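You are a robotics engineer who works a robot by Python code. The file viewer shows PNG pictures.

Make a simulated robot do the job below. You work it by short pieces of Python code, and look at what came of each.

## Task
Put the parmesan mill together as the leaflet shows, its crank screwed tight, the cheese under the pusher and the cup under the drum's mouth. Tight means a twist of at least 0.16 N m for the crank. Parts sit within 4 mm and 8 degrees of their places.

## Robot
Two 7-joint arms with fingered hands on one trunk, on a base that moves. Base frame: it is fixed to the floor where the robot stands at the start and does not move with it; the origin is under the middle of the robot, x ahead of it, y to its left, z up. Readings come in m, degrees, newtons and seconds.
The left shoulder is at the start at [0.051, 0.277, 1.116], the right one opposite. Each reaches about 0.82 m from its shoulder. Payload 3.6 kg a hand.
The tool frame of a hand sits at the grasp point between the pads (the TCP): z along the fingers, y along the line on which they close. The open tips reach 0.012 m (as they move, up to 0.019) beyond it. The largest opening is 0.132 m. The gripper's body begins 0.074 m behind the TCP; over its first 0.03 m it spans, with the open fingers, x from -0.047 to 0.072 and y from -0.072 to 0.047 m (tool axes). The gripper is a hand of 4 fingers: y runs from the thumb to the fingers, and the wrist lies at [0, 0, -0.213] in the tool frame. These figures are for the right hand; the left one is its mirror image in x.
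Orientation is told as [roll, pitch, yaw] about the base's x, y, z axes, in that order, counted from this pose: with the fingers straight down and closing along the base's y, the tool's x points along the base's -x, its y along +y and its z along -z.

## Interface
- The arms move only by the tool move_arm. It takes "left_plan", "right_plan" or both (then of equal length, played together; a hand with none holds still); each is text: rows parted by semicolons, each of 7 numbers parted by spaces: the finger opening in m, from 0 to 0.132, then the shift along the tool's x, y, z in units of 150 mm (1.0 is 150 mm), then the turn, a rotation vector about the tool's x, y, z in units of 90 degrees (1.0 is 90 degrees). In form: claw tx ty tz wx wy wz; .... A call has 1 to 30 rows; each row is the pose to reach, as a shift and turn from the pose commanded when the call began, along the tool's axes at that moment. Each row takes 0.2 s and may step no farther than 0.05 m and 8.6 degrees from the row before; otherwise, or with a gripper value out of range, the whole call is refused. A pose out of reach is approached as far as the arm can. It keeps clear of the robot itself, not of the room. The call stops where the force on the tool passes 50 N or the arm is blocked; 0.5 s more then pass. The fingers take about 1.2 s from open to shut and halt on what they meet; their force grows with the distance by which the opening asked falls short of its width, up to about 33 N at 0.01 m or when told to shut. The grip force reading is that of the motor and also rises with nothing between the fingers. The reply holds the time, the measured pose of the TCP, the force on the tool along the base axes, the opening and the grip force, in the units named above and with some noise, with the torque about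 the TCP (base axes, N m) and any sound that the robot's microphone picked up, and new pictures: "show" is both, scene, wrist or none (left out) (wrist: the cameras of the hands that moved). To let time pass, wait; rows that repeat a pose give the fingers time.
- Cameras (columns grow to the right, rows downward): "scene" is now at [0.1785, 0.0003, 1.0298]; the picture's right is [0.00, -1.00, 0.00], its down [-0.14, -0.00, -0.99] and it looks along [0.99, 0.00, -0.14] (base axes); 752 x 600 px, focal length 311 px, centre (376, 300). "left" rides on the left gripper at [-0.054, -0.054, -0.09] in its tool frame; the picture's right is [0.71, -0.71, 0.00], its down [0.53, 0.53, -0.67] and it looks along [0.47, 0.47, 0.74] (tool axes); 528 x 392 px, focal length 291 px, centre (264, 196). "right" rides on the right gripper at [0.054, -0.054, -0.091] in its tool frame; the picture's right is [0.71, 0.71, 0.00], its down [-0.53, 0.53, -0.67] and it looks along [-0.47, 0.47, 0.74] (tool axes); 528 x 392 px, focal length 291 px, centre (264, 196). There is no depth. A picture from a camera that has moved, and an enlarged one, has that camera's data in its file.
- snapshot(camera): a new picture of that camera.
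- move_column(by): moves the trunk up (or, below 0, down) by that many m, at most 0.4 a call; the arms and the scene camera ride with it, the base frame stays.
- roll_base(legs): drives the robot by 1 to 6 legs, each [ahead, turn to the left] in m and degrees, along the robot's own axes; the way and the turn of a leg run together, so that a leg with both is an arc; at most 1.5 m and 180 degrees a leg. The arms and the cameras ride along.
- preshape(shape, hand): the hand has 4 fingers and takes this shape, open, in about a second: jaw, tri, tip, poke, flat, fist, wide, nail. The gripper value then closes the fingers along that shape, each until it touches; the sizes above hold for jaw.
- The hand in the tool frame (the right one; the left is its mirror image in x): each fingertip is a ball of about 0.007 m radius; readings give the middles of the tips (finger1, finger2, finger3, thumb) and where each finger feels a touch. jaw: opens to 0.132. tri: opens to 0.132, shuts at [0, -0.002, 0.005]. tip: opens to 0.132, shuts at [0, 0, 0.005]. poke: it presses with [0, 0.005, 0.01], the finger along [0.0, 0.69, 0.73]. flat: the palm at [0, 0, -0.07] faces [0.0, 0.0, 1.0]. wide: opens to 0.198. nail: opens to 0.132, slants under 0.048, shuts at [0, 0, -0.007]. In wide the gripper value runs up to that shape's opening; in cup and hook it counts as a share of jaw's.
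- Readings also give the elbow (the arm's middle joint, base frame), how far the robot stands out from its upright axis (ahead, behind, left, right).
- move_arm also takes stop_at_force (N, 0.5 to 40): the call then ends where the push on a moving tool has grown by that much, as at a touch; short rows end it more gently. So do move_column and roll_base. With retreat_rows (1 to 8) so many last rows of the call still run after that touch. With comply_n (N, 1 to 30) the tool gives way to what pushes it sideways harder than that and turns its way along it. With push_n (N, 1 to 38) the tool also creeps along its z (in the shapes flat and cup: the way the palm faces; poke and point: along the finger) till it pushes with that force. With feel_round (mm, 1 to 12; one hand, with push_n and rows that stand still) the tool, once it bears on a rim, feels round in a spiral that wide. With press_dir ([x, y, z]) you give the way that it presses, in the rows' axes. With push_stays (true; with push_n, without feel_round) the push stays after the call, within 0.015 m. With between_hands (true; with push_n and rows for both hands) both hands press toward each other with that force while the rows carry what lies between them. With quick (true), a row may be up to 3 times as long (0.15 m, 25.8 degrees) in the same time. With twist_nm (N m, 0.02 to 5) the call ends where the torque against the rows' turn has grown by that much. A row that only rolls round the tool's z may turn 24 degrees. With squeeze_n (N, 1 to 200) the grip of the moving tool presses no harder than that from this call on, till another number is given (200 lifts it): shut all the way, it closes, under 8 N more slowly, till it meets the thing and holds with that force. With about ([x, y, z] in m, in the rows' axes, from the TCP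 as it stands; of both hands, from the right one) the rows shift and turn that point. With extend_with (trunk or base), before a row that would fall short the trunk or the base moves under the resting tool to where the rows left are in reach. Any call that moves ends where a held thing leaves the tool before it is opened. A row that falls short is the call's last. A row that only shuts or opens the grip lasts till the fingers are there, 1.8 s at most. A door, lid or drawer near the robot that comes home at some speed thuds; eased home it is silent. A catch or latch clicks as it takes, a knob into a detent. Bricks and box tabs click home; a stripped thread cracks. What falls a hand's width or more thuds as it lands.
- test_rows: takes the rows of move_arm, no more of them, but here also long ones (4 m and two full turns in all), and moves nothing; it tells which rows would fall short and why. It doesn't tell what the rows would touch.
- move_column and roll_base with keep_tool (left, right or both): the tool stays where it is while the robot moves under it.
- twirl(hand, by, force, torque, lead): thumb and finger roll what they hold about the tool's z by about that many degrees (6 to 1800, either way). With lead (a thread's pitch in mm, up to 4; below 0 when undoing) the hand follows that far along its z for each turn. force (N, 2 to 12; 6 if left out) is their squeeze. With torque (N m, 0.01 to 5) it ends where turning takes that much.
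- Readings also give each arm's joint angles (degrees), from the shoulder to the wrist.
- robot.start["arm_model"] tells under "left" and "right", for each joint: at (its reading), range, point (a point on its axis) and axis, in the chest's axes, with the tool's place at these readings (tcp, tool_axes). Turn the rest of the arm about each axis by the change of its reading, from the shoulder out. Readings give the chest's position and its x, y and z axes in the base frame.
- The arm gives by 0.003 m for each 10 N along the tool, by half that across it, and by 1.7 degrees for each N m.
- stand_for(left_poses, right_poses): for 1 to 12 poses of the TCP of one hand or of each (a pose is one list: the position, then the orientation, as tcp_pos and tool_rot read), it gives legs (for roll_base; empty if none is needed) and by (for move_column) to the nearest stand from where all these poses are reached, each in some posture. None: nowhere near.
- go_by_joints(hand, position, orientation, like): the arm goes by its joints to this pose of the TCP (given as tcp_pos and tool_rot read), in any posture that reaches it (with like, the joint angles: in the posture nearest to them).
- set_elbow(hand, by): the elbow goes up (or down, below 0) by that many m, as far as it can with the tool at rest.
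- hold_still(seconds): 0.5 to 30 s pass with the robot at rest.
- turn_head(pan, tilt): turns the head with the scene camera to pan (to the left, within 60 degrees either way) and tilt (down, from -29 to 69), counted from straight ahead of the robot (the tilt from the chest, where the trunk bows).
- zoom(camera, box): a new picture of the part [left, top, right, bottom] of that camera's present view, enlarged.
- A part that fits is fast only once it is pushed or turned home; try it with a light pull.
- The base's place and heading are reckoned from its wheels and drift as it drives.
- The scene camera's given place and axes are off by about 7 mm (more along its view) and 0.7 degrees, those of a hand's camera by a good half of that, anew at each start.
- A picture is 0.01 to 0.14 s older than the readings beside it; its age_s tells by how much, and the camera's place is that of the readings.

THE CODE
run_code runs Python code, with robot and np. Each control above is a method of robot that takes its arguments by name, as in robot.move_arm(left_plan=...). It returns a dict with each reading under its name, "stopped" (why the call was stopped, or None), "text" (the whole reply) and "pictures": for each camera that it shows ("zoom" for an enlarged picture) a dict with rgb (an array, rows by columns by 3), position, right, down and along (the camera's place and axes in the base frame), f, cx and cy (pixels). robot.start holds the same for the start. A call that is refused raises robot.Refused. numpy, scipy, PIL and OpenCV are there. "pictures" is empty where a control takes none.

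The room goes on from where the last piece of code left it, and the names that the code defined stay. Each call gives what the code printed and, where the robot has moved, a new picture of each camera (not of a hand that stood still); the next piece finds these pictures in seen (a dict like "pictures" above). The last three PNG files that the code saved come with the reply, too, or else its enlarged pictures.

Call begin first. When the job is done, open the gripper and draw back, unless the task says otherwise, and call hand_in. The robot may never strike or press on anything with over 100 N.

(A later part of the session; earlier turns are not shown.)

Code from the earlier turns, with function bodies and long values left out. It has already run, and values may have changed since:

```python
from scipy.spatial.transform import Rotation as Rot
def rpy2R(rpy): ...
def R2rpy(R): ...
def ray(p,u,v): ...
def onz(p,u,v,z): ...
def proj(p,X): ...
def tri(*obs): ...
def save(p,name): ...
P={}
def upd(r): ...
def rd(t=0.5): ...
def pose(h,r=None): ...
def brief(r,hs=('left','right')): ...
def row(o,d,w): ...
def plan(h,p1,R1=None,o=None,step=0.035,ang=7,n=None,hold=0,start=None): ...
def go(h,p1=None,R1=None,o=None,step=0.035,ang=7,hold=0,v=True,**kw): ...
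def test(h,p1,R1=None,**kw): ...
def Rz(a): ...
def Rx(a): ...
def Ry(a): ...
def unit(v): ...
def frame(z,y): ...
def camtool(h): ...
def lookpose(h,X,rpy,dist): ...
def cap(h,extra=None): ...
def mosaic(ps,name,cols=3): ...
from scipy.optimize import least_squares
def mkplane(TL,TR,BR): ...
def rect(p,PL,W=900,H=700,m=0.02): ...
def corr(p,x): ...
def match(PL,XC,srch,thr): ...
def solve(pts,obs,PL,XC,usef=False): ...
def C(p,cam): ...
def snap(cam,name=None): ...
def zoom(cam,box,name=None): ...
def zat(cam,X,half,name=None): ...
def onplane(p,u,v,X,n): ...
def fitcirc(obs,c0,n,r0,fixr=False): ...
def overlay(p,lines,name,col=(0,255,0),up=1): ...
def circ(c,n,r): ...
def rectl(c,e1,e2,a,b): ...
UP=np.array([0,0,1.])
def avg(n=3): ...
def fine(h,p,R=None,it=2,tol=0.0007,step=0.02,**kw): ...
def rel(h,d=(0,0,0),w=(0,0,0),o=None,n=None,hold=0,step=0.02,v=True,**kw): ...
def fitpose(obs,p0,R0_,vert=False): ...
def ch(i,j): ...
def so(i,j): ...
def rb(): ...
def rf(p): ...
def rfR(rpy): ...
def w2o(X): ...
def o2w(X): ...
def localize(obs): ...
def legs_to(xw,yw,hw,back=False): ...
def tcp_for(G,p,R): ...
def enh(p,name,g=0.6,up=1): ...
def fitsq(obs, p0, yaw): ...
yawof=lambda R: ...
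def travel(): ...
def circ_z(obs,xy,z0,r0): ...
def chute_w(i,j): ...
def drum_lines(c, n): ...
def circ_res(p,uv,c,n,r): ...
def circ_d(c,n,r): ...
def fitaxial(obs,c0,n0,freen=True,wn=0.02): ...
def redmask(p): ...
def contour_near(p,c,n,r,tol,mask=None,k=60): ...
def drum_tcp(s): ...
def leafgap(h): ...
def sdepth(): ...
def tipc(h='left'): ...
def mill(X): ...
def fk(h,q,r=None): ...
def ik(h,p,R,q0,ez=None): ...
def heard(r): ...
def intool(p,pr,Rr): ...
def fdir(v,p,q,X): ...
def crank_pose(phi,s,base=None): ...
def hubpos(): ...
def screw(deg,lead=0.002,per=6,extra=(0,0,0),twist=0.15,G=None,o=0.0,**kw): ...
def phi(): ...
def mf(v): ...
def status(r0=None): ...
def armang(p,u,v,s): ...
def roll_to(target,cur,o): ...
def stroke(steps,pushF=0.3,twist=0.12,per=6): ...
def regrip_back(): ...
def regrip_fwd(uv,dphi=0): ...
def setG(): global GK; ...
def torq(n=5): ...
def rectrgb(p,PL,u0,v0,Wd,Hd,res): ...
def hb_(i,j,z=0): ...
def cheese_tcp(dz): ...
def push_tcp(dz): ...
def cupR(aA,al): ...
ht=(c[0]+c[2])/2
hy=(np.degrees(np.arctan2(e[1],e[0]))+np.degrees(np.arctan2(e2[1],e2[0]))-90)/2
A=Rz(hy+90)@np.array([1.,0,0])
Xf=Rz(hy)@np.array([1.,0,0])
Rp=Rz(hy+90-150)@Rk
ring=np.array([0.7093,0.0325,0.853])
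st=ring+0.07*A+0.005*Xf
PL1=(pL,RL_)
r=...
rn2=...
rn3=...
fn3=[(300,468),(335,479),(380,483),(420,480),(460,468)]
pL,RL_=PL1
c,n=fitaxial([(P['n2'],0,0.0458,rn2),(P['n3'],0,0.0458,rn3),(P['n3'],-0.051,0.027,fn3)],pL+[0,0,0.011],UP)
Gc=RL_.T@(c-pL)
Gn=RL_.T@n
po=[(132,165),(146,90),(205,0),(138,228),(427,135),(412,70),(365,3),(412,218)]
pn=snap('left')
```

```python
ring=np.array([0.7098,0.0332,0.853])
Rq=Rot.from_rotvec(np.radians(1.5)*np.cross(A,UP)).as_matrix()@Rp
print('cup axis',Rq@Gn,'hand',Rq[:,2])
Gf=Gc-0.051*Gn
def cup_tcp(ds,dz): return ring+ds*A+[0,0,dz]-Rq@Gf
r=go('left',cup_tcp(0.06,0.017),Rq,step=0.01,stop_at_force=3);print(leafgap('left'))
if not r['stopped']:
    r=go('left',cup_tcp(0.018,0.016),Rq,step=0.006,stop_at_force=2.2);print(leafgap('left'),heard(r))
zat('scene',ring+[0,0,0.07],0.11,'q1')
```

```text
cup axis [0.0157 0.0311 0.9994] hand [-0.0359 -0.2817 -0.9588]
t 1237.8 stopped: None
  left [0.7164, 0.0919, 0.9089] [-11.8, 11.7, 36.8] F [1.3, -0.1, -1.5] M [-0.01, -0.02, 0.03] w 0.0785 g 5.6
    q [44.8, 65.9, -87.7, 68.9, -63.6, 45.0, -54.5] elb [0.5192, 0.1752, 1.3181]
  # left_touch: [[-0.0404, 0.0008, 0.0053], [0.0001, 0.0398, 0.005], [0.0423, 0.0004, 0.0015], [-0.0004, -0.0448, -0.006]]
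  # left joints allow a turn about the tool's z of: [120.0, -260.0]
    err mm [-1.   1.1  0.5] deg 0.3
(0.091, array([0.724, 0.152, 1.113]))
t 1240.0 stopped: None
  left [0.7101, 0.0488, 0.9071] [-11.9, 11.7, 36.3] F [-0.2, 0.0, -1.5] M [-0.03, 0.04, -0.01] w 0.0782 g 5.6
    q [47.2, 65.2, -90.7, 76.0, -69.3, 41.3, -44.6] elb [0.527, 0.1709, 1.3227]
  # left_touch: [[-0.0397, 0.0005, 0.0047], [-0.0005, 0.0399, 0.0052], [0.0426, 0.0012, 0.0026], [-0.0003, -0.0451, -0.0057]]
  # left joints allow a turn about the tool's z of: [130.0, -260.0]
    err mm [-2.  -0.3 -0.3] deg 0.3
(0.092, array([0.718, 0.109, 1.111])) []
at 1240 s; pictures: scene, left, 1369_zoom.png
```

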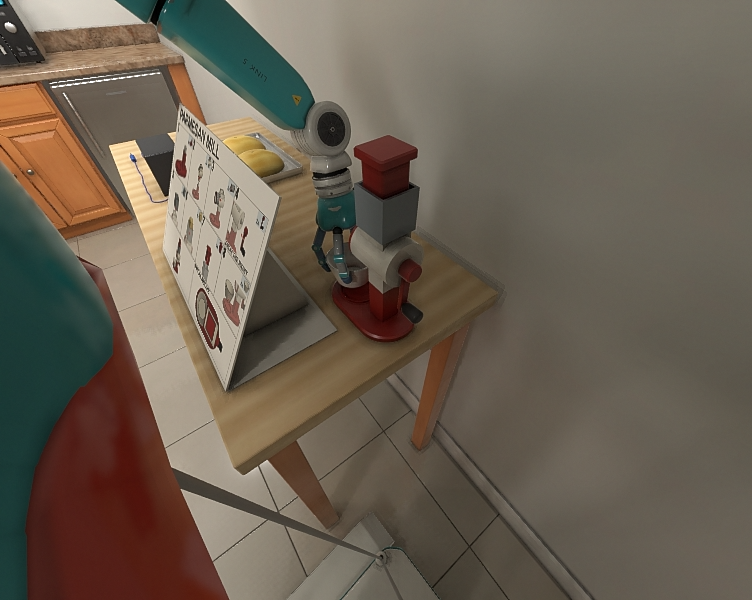

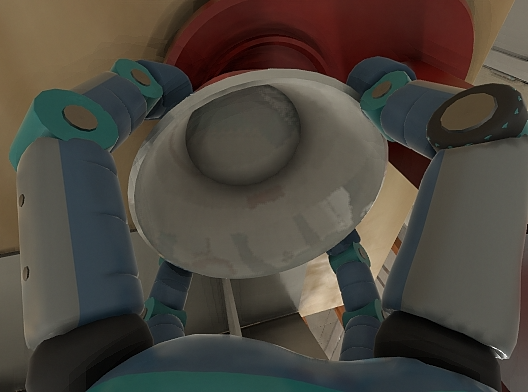

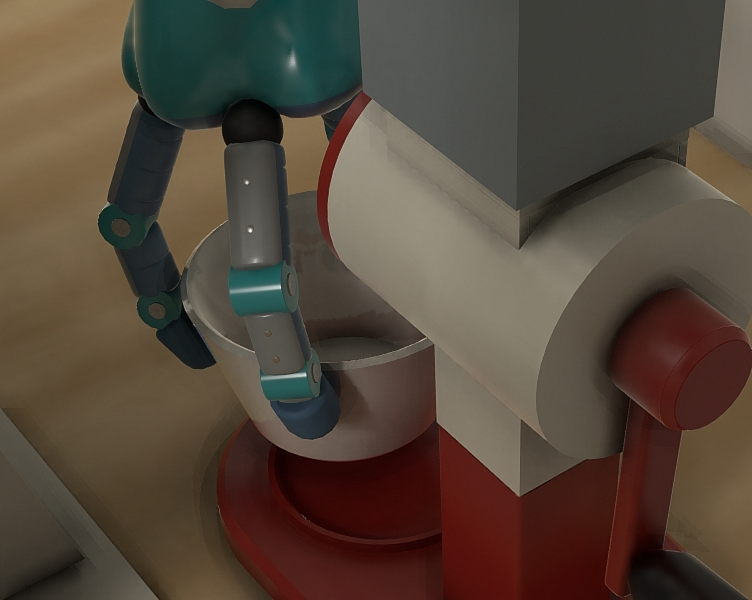

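```python
r=upd(robot.set_elbow(hand='left',by=0.03));print(r['stopped'],r['left_elbow'],leafgap('left'),r['left_joint angles'])
r=fine('left',cup_tcp(0.0,0.011),Rq,step=0.004,stop_at_force=2.2);print(leafgap('left'),heard(r))
q=zat('scene',ring+[0,0,0.025],0.075,'q2')
pL,RL_=pose('left');cc=pL+RL_@Gc;nn=RL_@Gn
overlay(P['q2'],[circ(np.array([*ring[:2],0.858]),UP,0.035),circ(cc,nn,0.0458),circ(cc-0.051*nn,nn,0.027)],'ov')
enh(P['q2'],'q2e')
print('foot',cc-0.051*nn)
```

```text
None [0.5564, 0.1529, 1.346] (0.102, array([0.718, 0.11 , 1.111])) [59.0, 63.5, -111.3, 75.8, -52.1, 32.9, -52.5]
left at [0.7103 0.0315 0.9032] err [0.5 0.3 0.8] deg 0.57 F [0.32, -0.08, -1.35] M [-0.007, 0.017, 0.0] w 0.0787
(0.103, array([0.718, 0.093, 1.107])) []
foot [0.7104 0.0331 0.8648]
at 1246 s; pictures: scene, left, ov.png, q2e.png
```

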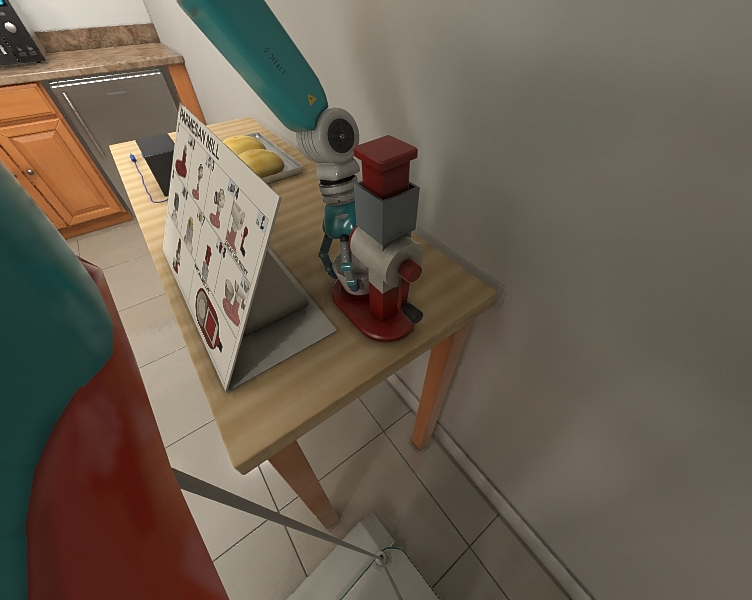

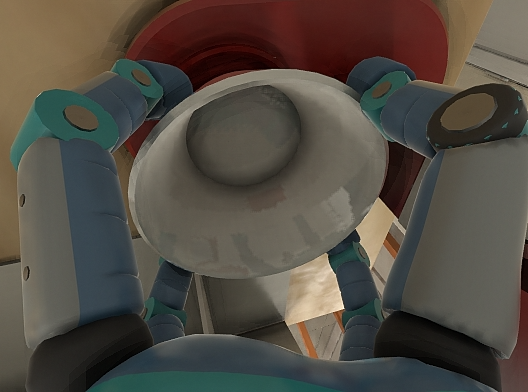

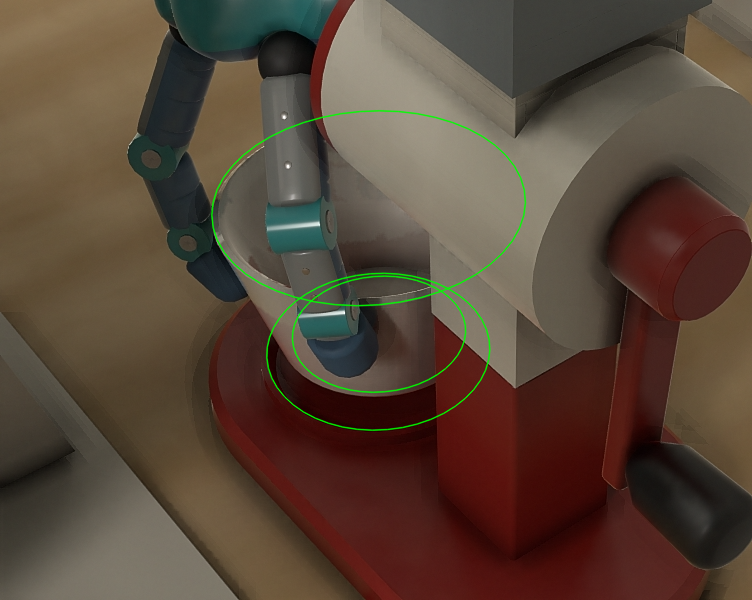

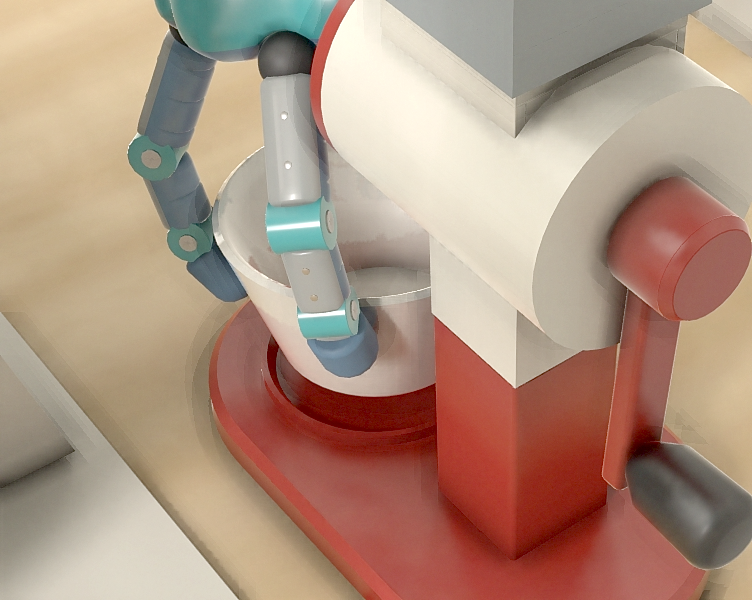

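```python
p0=pose('left')[0]
r=go('left',p0+[-0.0004,-0.0002,-0.018],Rq,step=0.001,stop_at_force=2.2);print(heard(r))
r=upd(robot.hold_still(seconds=0.8));brief(r,('left',))
zat('scene',ring+[0,0,0.025],0.075,'q3');enh(P['q3'],'q3e')
pL,RL_=pose('left');print('foot',pL+RL_@Gf)
```

```text
t 1250.0 stopped: stopped in row 15 (left hand): the force on the tool changed by as much as was asked; the commanded pose now lies on the row's line, as far along as the tool got
  left [0.711, 0.0308, 0.8914] [-11.5, 11.3, 36.3] F [0.6, 0.2, -1.8] M [0.01, 0.0, -0.03] w 0.078 g 6.1
    q [58.7, 60.3, -112.4, 75.4, -53.9, 30.5, -49.2] elb [0.5638, 0.1407, 1.3363]
  # left_touch: [[-0.0399, 0.0007, 0.0056], [0.0004, 0.0401, 0.0043], [0.0411, 0.0014, 0.0023], [-0.0006, -0.0457, -0.0058]]
  # left joints allow a turn about the tool's z of: [130.0, -260.0]
  # stopped in row 15 (left hand): the force on the tool changed by as much as was asked; the commanded pose now lies on the row's line, as far along as the tool got
    err mm [ 1.1 -0.5  6.2] deg 0.5
[]
t 1250.8 stopped: None
  left [0.7108, 0.0303, 0.8928] [-11.5, 11.3, 36.3] F [-0.2, -0.1, -0.7] M [0.0, -0.02, 0.01] w 0.0781 g 6.2
    q [58.9, 60.5, -112.4, 75.7, -54.0, 30.5, -49.1] elb [0.5655, 0.1444, 1.3387]
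  # left_touch: [[-0.0399, 0.0007, 0.0052], [0.0001, 0.0404, 0.0052], [0.0426, 0.0008, 0.0017], [0.0003, -0.0442, -0.0066]]
foot [0.7108 0.0325 0.8544]
at 1251 s; pictures: scene, left, q3e.png
```

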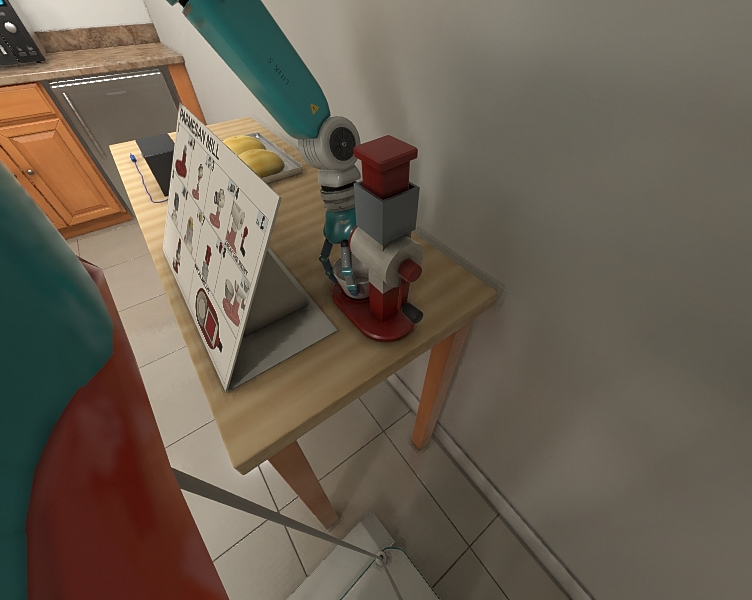

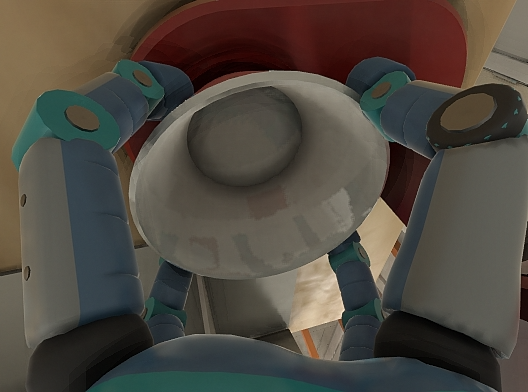

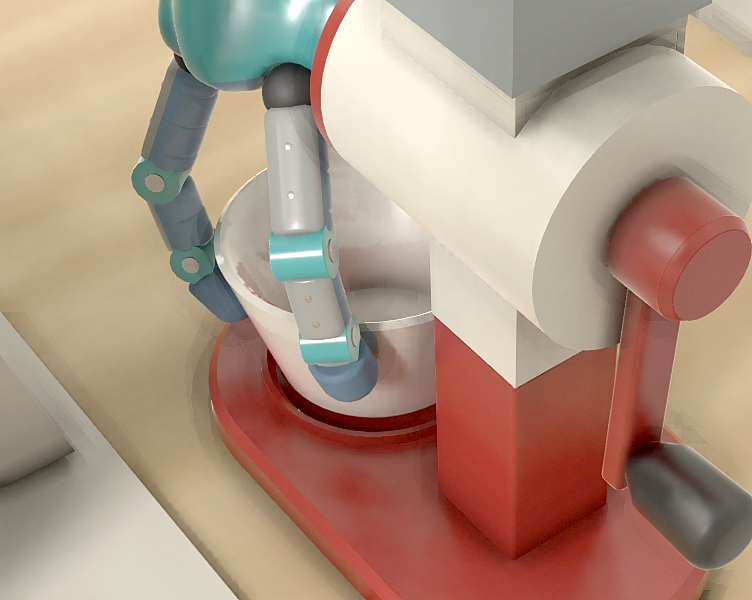

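```python
r=rel('left',o=0.0,hold=3,squeeze_n=1.5,v=False);print(heard(r))
r=rel('left',o=0.088,hold=2,v=False);print(heard(r))
r=rel('left',o=0.108,hold=2);print(heard(r));print(r['left_fingertips'])
zat('scene',ring+[0,0,0.025],0.075,'q4');enh(P['q4'],'q4e')
pL,RL_=pose('left')
for f in r['left_fingertips']:
    X=pL+RL_@np.array(f)-ring;print('s',round(X@A,4),'x',round(X@Xf,4),'z',round(X[2],4),'r',round(np.linalg.norm(X[:2]),4))
```

```text
[]
[]
t 1254.9 stopped: None
  left [0.7108, 0.0303, 0.8932] [-11.5, 11.3, 36.3] F [-0.8, 0.1, -0.7] M [0.01, -0.03, 0.0] w 0.1079 g 0.0
    q [58.9, 60.5, -112.5, 75.7, -54.0, 30.5, -49.1] elb [0.5655, 0.1444, 1.3387]
  # left joints allow a turn about the tool's z of: [130.0, -260.0]
[]
[[-0.0604, -0.0005, 0.0057], [0.0001, 0.0598, 0.0061], [0.0608, -0.0005, 0.005], [-0.0001, -0.0614, 0.0054]]
s 0.0361 x 0.0446 z 0.023 r 0.0574
s 0.0364 x -0.0408 z 0.0227 r 0.0546
s -0.0456 x -0.0415 z 0.0474 r 0.0616
s -0.0461 x 0.0446 z 0.047 r 0.0642
at 1255 s; pictures: scene, left, q4e.png
```

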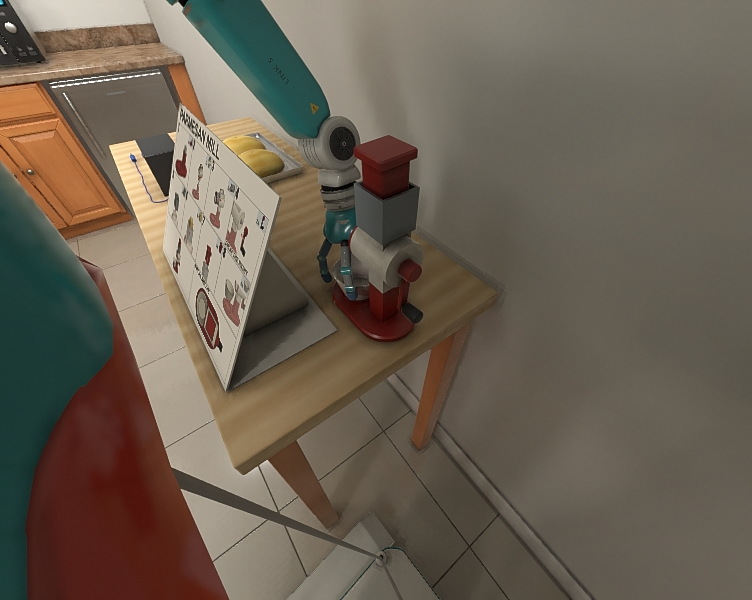

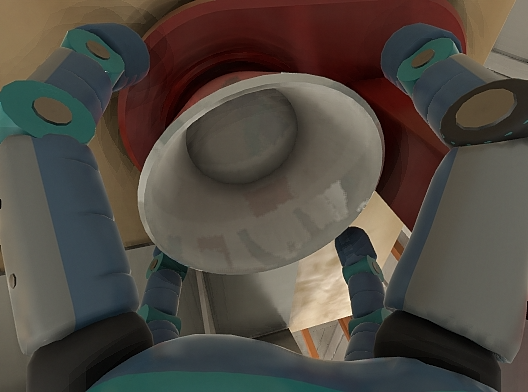

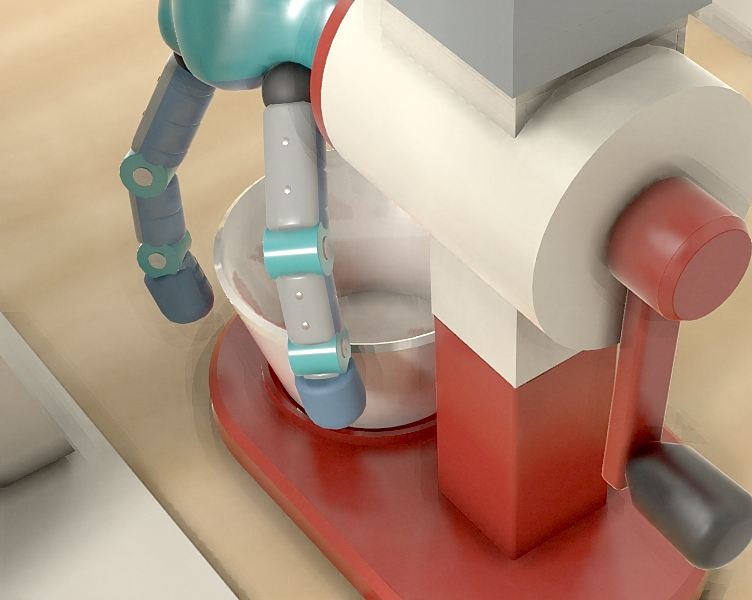

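```python
zoom('left',[110,55,400,290],'q5');enh(P['q5'],'q5e')
rq4=[(213,258),(222,291),(250,318),(370,349),(420,342),(236,199),(262,178),(330,151),(219,225)]
for z in (0.902,0.904,0.906):
    X=np.array([onz(P['q4'],*u,z) for u in rq4])
    s=least_squares(lambda x:np.linalg.norm(X[:,:2]-x[:2],axis=1)-0.0458,ring[:2]);print(z,s.x,np.abs(s.fun).max())
overlay(P['q5'],[circ(np.array([*ring[:2],0.904]),UP,0.0458)],'ov')
overlay(P['q4'],[circ(np.array([*ring[:2],0.904]),UP,0.0458),circ(np.array([*ring[:2],0.858]),UP,0.035)],'ov2')
```

```text
0.902 [0.709  0.0343] 0.0007275532842014529
0.904 [0.7078 0.0324] 0.0008781824976402258
0.906 [0.7066 0.0306] 0.0010738696518672874
at 1255 s; pictures: q5e.png, ov.png, ov2.png
```

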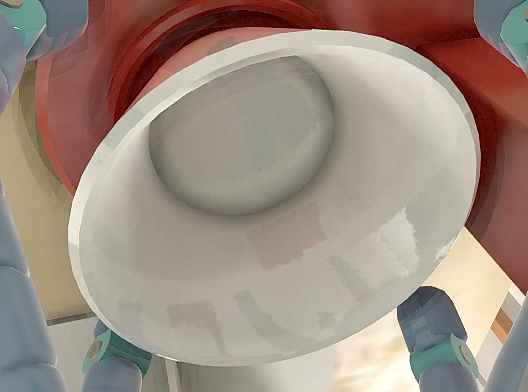

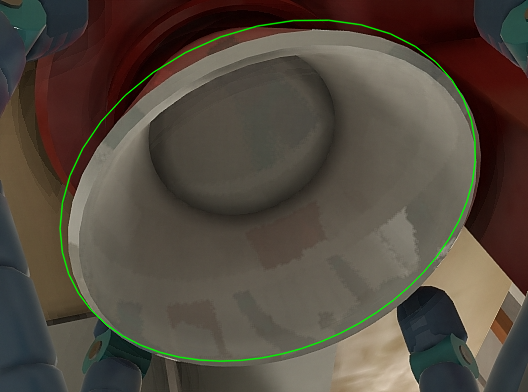

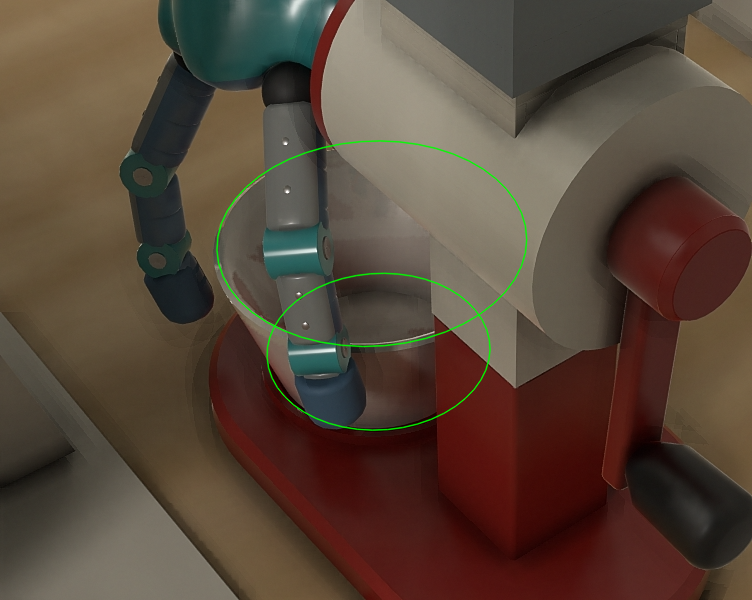

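```python
p0=pose('left')[0]
r=go('left',p0+0.004*A+[0,0,0.019],Rq,step=0.004,stop_at_force=2.5);print(heard(r))
if not r['stopped']:
    r=go('left',p0+0.03*A+[0,0,0.038],Rq,step=0.005,stop_at_force=2.5);print(heard(r))
if not r['stopped']:
    r=go('left',p0+0.055*A+[0,0,0.065],Rq,step=0.01,stop_at_force=3);print(heard(r),leafgap('left'))
zat('scene',ring+[0,0,0.025],0.075,'q6');enh(P['q6'],'q6e')
zat('left',ring+[0,0,0.025],0.075,'q7');enh(P['q7'],'q7e')
```

```text
t 1256.3 stopped: None
  left [0.7097, 0.0329, 0.9118] [-11.9, 11.7, 36.8] F [-0.3, -1.0, 0.4] M [-0.05, 0.01, -0.01] w 0.1079 g 0.1
    q [61.0, 63.3, -112.9, 79.2, -54.4, 31.2, -47.6] elb [0.5613, 0.1496, 1.3547]
  # left joints allow a turn about the tool's z of: [130.0, -260.0]
    err mm [-1.6 -1.4 -0.4] deg 0.3
[]
t 1258.1 stopped: None
  left [0.7143, 0.0625, 0.9323] [-11.9, 11.7, 36.8] F [-0.9, -0.4, 0.3] M [0.0, 0.01, 0.06] w 0.1079 g 0.0
    q [60.7, 67.2, -110.5, 78.3, -52.7, 35.3, -52.1] elb [0.547, 0.1644, 1.3676]
  # left joints allow a turn about the tool's z of: [130.0, -260.0]
    err mm [-0.3  2.4  1.1] deg 0.3
[]
t 1259.9 stopped: None
  left [0.719, 0.0828, 0.958] [-11.9, 11.7, 36.2] F [0.5, 0.5, 0.5] M [0.01, -0.03, 0.02] w 0.1079 g 0.1
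    q [62.0, 71.2, -109.1, 78.8, -52.0, 39.3, -54.9] elb [0.54, 0.1754, 1.3818]
  # left joints allow a turn about the tool's z of: [120.0, -250.0]
    err mm [ 1.3 -2.1 -0.2] deg 0.4
[] (0.126, array([0.727, 0.143, 1.162]))
at 1260 s; pictures: scene, left, q6e.png, q7e.png
```

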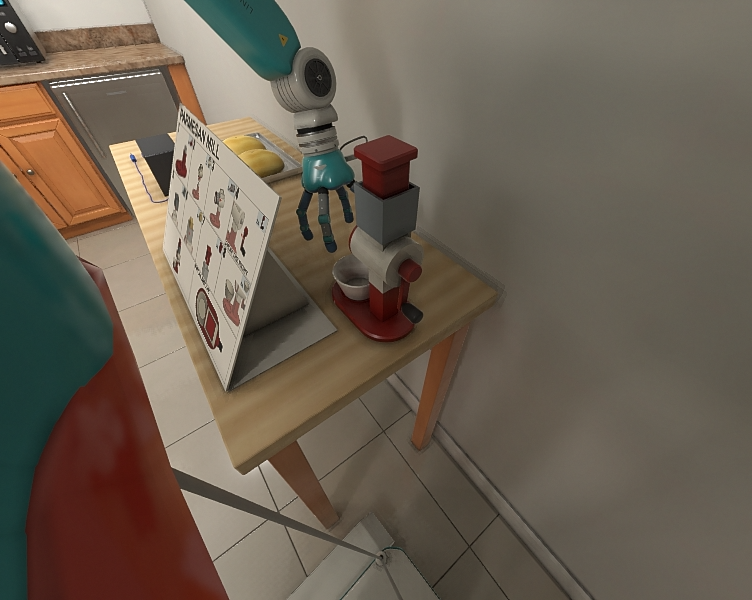

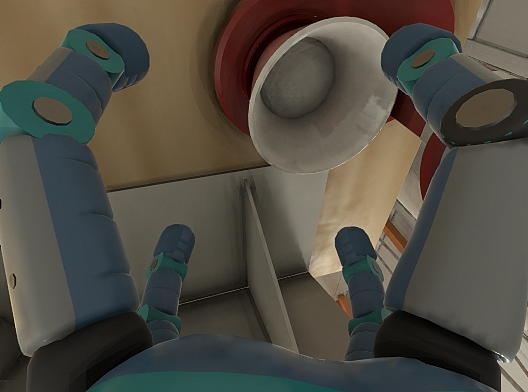

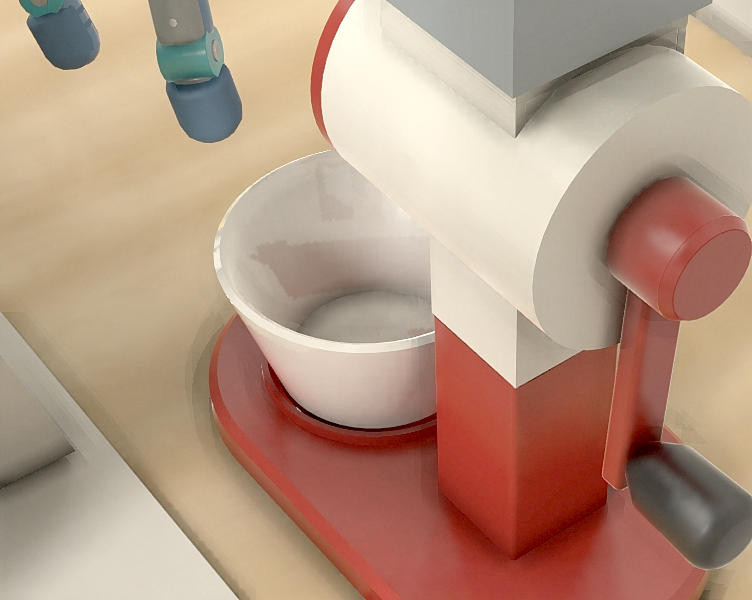

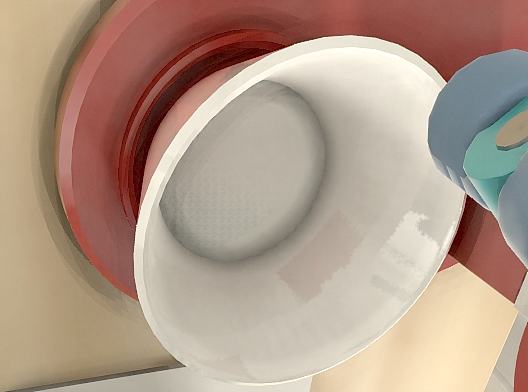

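```python
go('left',ring+0.11*A+0.015*Xf+[0,0,0.15],Rq,step=0.02,v=False);print(leafgap('left'))
Rv=cupR(hy+90,12)
Rv=Rot.from_rotvec(np.radians(12)*np.cross(UP,A)).as_matrix()@rpy2R([0,0,hy+90+45])
tv=ring+0.09*A+0.01*Xf+[0,0,0.11]
test('left',tv,Rv)
r=go('left',tv+[0,0,0.03],Rv,step=0.02,ang=7,stop_at_force=4);print(leafgap('left'))
zat('left',ring+[0,0,0.025],0.08,'q8');enh(P['q8'],'q8e')
zat('left',np.array([ht[0],ht[1],0.989])+0.043*A,0.07,'q9');enh(P['q9'],'q9e')
```

```text
(0.136, array([0.746, 0.203, 1.209]))
every row is in reach
left fingertips at the last pose, as now bent (base frame): [[0.694, 0.165, 0.948], [0.683, 0.083, 0.964], [0.768, 0.071, 0.965], [0.779, 0.155, 0.948]]
t 1264.4 stopped: None
  left [0.7302, 0.119, 0.9926] [8.3, 8.4, 128.4] F [0.9, -0.3, -0.3] M [0.02, -0.02, 0.02] w 0.1079 g 0.1
    q [77.3, 72.3, -127.8, 80.0, -43.7, 37.2, 31.6] elb [0.5521, 0.1659, 1.4253]
  # left joints allow a turn about the tool's z of: [210.0, -150.0]
    err mm [-0.9 -2.2 -0.4] deg 0.3
(0.131, array([0.735, 0.162, 1.201]))
at 1264 s; pictures: scene, left, q8e.png, q9e.png
```

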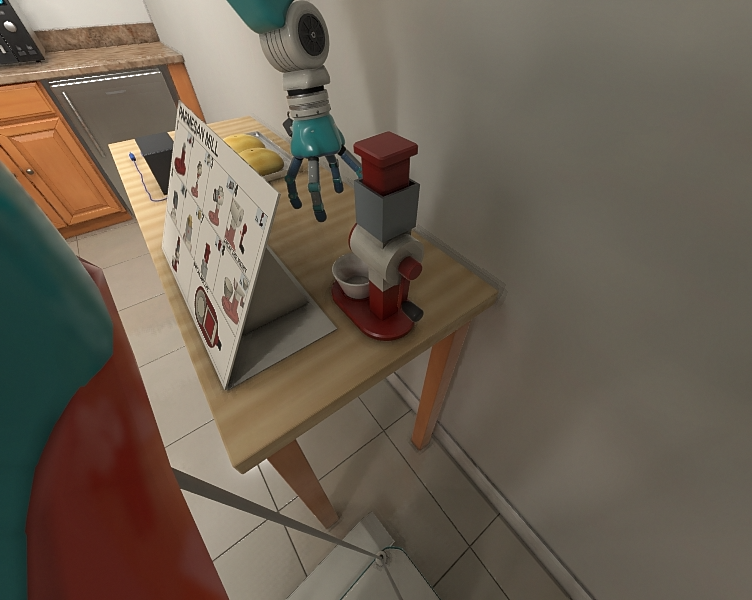

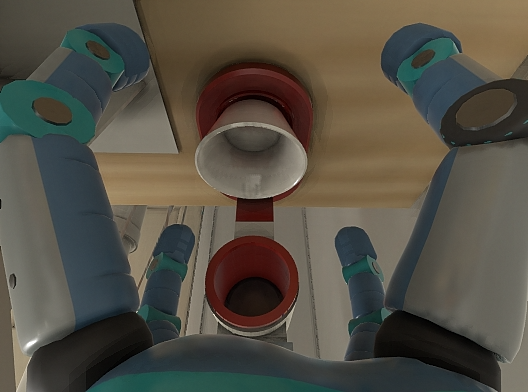

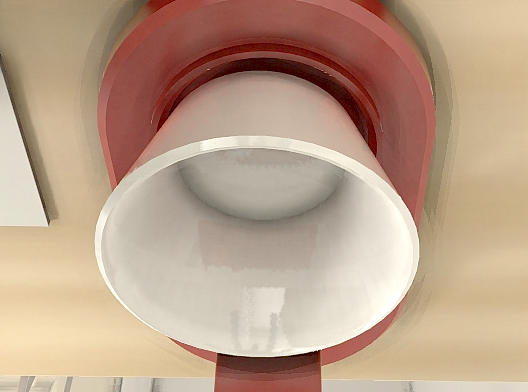

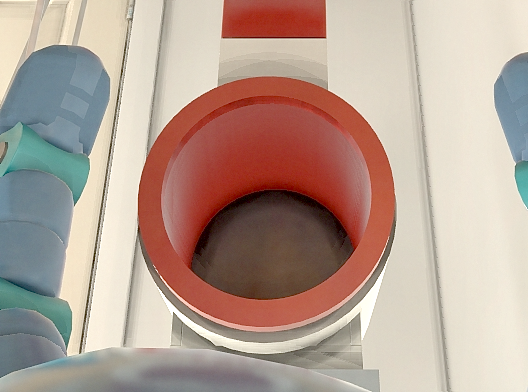

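```python
c8=[(95,250),(110,195),(160,152),(255,135),(340,152),(400,198),(419,252),(400,300),(340,343),(260,357),(180,343),(120,302)]
g8=[(153,122),(170,80),(210,52),(265,38),(320,49),(360,78),(381,125),(383,150)]
c7=[(135,262),(142,200),(178,130),(240,68),(300,40),(350,35),(400,48),(440,262),(400,318),(340,363),(280,383),(215,380),(165,345),(143,308)]
g7=[(119,170),(128,120),(165,68),(210,38),(255,29),(128,212)]
c6=[(213,258),(222,291),(250,320),(300,344),(370,352),(420,345),(236,199),(262,178),(330,151),(219,225)]
g6=[(262,372),(275,402),(310,427),(370,437),(420,431)]
for nm,cs,gs in (('q8',c8,g8),('q7',c7,g7),('q6',c6,g6)):
  for zc in (0.902,0.904):
    X=np.array([onz(P[nm],*u,zc) for u in cs]);s=least_squares(lambda x:np.linalg.norm(X[:,:2]-x[:2],axis=1)-x[2] if nm!='q6' else np.append(np.linalg.norm(X[:,:2]-x[:2],axis=1)-x[2],10*(x[2]-0.0458)),[*ring[:2],0.046])
    Y=np.array([onz(P[nm],*u,0.858) for u in gs]);t=least_squares(lambda x:np.linalg.norm(Y[:,:2]-x[:2],axis=1)-0.0378,ring[:2])
    d=np.array([*(s.x[:2]-t.x),0]);print(nm,zc,'cup',s.x,'ring',t.x,'dA',round(d@A*1000,1),'dX',round(d@Xf*1000,1),np.abs(s.fun).max().round(4),np.abs(t.fun).max().round(4))
c,n=fitaxial([(P['q8'],0,0.0458,c8),(P['q7'],0,0.0458,c7),(P['q6'],0,0.0458,c6)],ring+[0,0,0.051],UP);print(c,n)
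g,n2=fitaxial([(P['q8'],0,0.0378,g8),(P['q7'],0,0.0378,g7),(P['q6'],0,0.0378,g6)],ring+[0,0,0.005],UP,freen=False);print(g)
print('dA',(c-g)@A,'dX',(c-g)@Xf)
```

```text
q8 0.902 cup [0.7076 0.0293 0.0467] ring [0.7105 0.0347] dA -5.7 dX -2.1 0.0005 0.0018
q8 0.904 cup [0.708  0.0315 0.0461] ring [0.7105 0.0347] dA -3.5 dX -2.0 0.0005 0.0018
q7 0.902 cup [0.7069 0.0314 0.0465] ring [0.7099 0.0326] dA -1.6 dX -2.8 0.0005 0.0011
q7 0.904 cup [0.7081 0.0323 0.0458] ring [0.7099 0.0326] dA -0.5 dX -1.7 0.0005 0.0011
q6 0.902 cup [0.7084 0.0339 0.0458] ring [0.7093 0.033 ] dA 0.8 dX -1.0 0.0003 0.0007
q6 0.904 cup [0.7072 0.0321 0.0458] ring [0.7093 0.033 ] dA -1.2 dX -1.9 0.0003 0.0007
rms mm 0.4 max 0.91
[0.7079 0.0321 0.9039] [0.0017 0.0039 1.    ]
rms mm 0.92 max 1.87
[0.7099 0.0332 0.8566]
dA -0.0013058411307644016 dX -0.0017889562701199362
at 1264 s; pictures: none, as the robot has not moved
```

```python
f9=[(139,215),(150,150),(195,96),(265,76),(335,95),(382,148),(395,205),(380,265),(330,312),(262,327),(195,310),(152,268)]
f6=[(311,90),(318,42),(339,2),(315,120)]
c,r_,e=fitcirc([(P['q9'],f9),(P['q6'],f6)],np.array([ht[0],ht[1],0.989])+0.043*A,A,0.038)
print('flange s',(c-ht)@A,'x',(c-ht)@Xf,'z',c[2],'r',r_,e)
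p0=pose('left')[0]
go('left',p0+0.02*A+[0,0,0.12],Rv,step=0.02,v=False);print(leafgap('left'))
go('left',np.array([p0[0],p0[1]+0.02,1.29]),Rp,o=0.09,step=0.025,v=False);print(leafgap('left'))
go('left',rf([0.33,0.28,1.30]),rfR([0,0,20]),step=0.03)
r=upd(robot.roll_base(legs=[[-0.22,0]]));print(r['stopped'],heard(r))
r=upd(robot.turn_head(pan=33,tilt=35))
zat('scene',np.array([ht[0],ht[1]+0.02,0.99]),0.22,'fin')
```

```text
flange s 0.04438769746994113 x 0.0006070371693765332 z 0.9882501000569845 r 0.03421148577107186 0.0007372672312314643
(0.151, array([0.739, 0.184, 1.319]))
(0.283, array([0.739, 0.202, 1.494]))
t 1272.3 stopped: None
  left [0.6439, -0.0856, 1.2991] [-0.2, -0.2, 17.1] F [-0.1, 0.7, -0.2] M [-0.03, -0.02, -0.01] w 0.0884 g 0.1
    q [112.4, 84.1, -97.8, 130.5, -67.5, 78.6, -6.7] elb [0.5001, 0.1607, 1.5572]
  # left joints allow a turn about the tool's z of: [170.0, -180.0]
    err mm [ 2.5  0.9 -0.9] deg 0.3
None []
at 1275 s; pictures: scene, right, left, 1417_zoom.png
```

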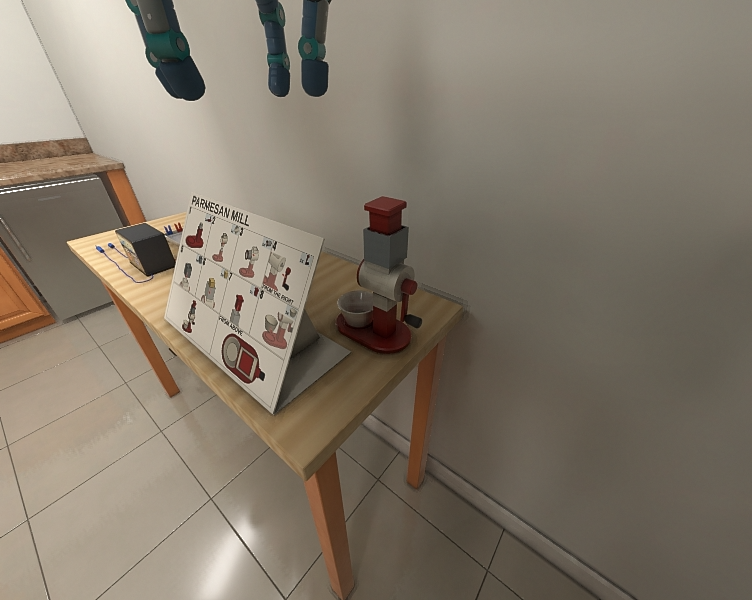

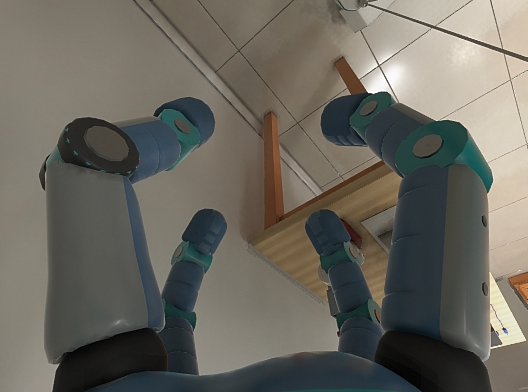

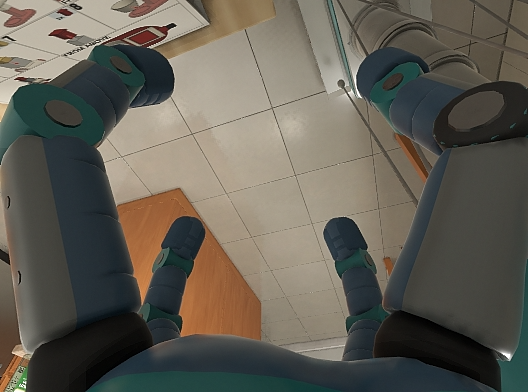

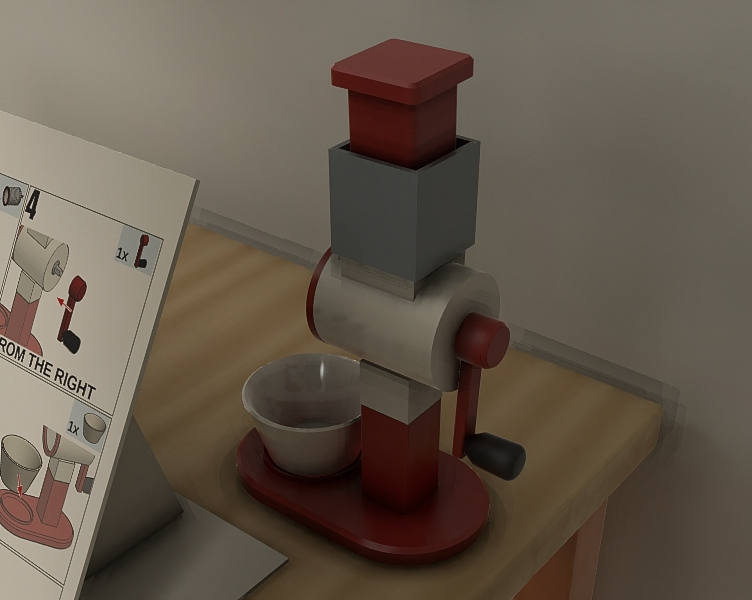

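```python
r=upd(robot.hold_still(seconds=5));print(heard(r),r['left_gripper_width'],r['right_gripper_width'])
zat('scene',np.array([ht[0],ht[1]+0.02,0.99]),0.22,'fin2')
import cv2
a=cv2.GaussianBlur(P['fin']['rgb'].astype(np.float32),(0,0),2);b=cv2.GaussianBlur(P['fin2']['rgb'].astype(np.float32),(0,0),2)
print('max diff',np.abs(a-b).max(),'mean',np.abs(a-b).mean())
```

```text
[] 0.0884 0.0594
max diff 10.046013 mean 0.34844166
at 1280 s; pictures: scene, 1421_zoom.png
```

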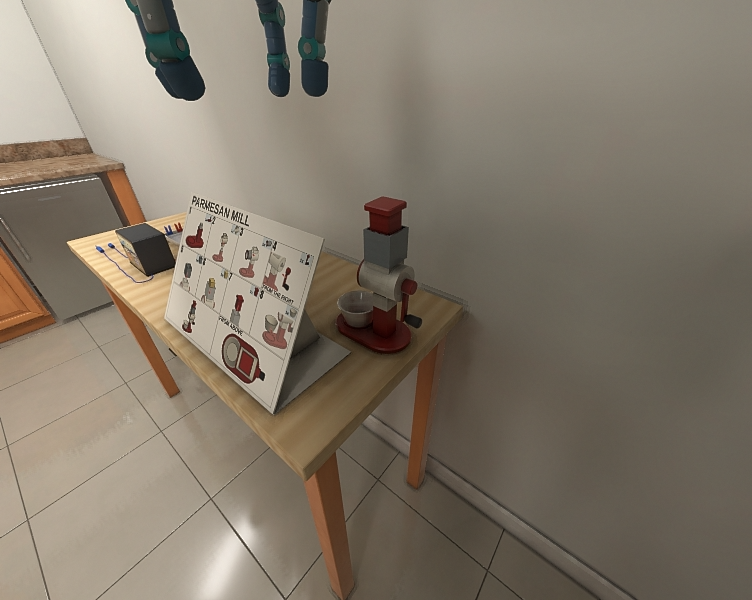

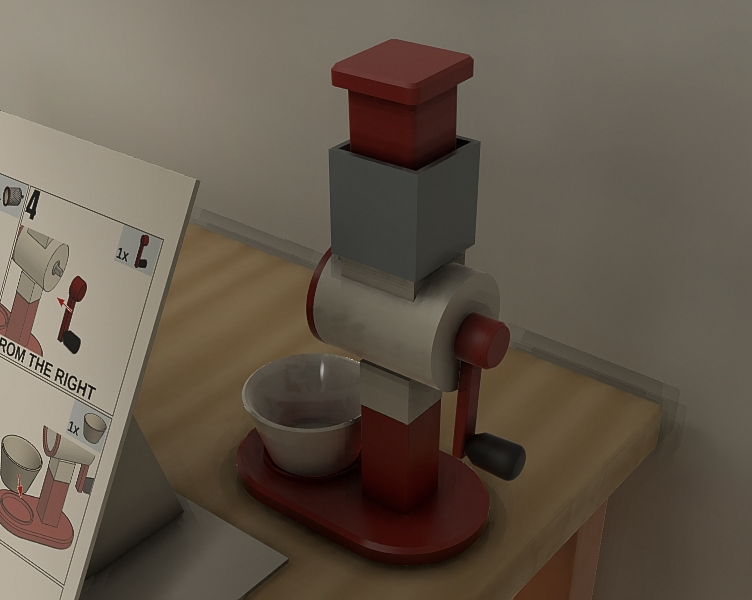

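Request:
hand_in()

```text
Handed in.
```

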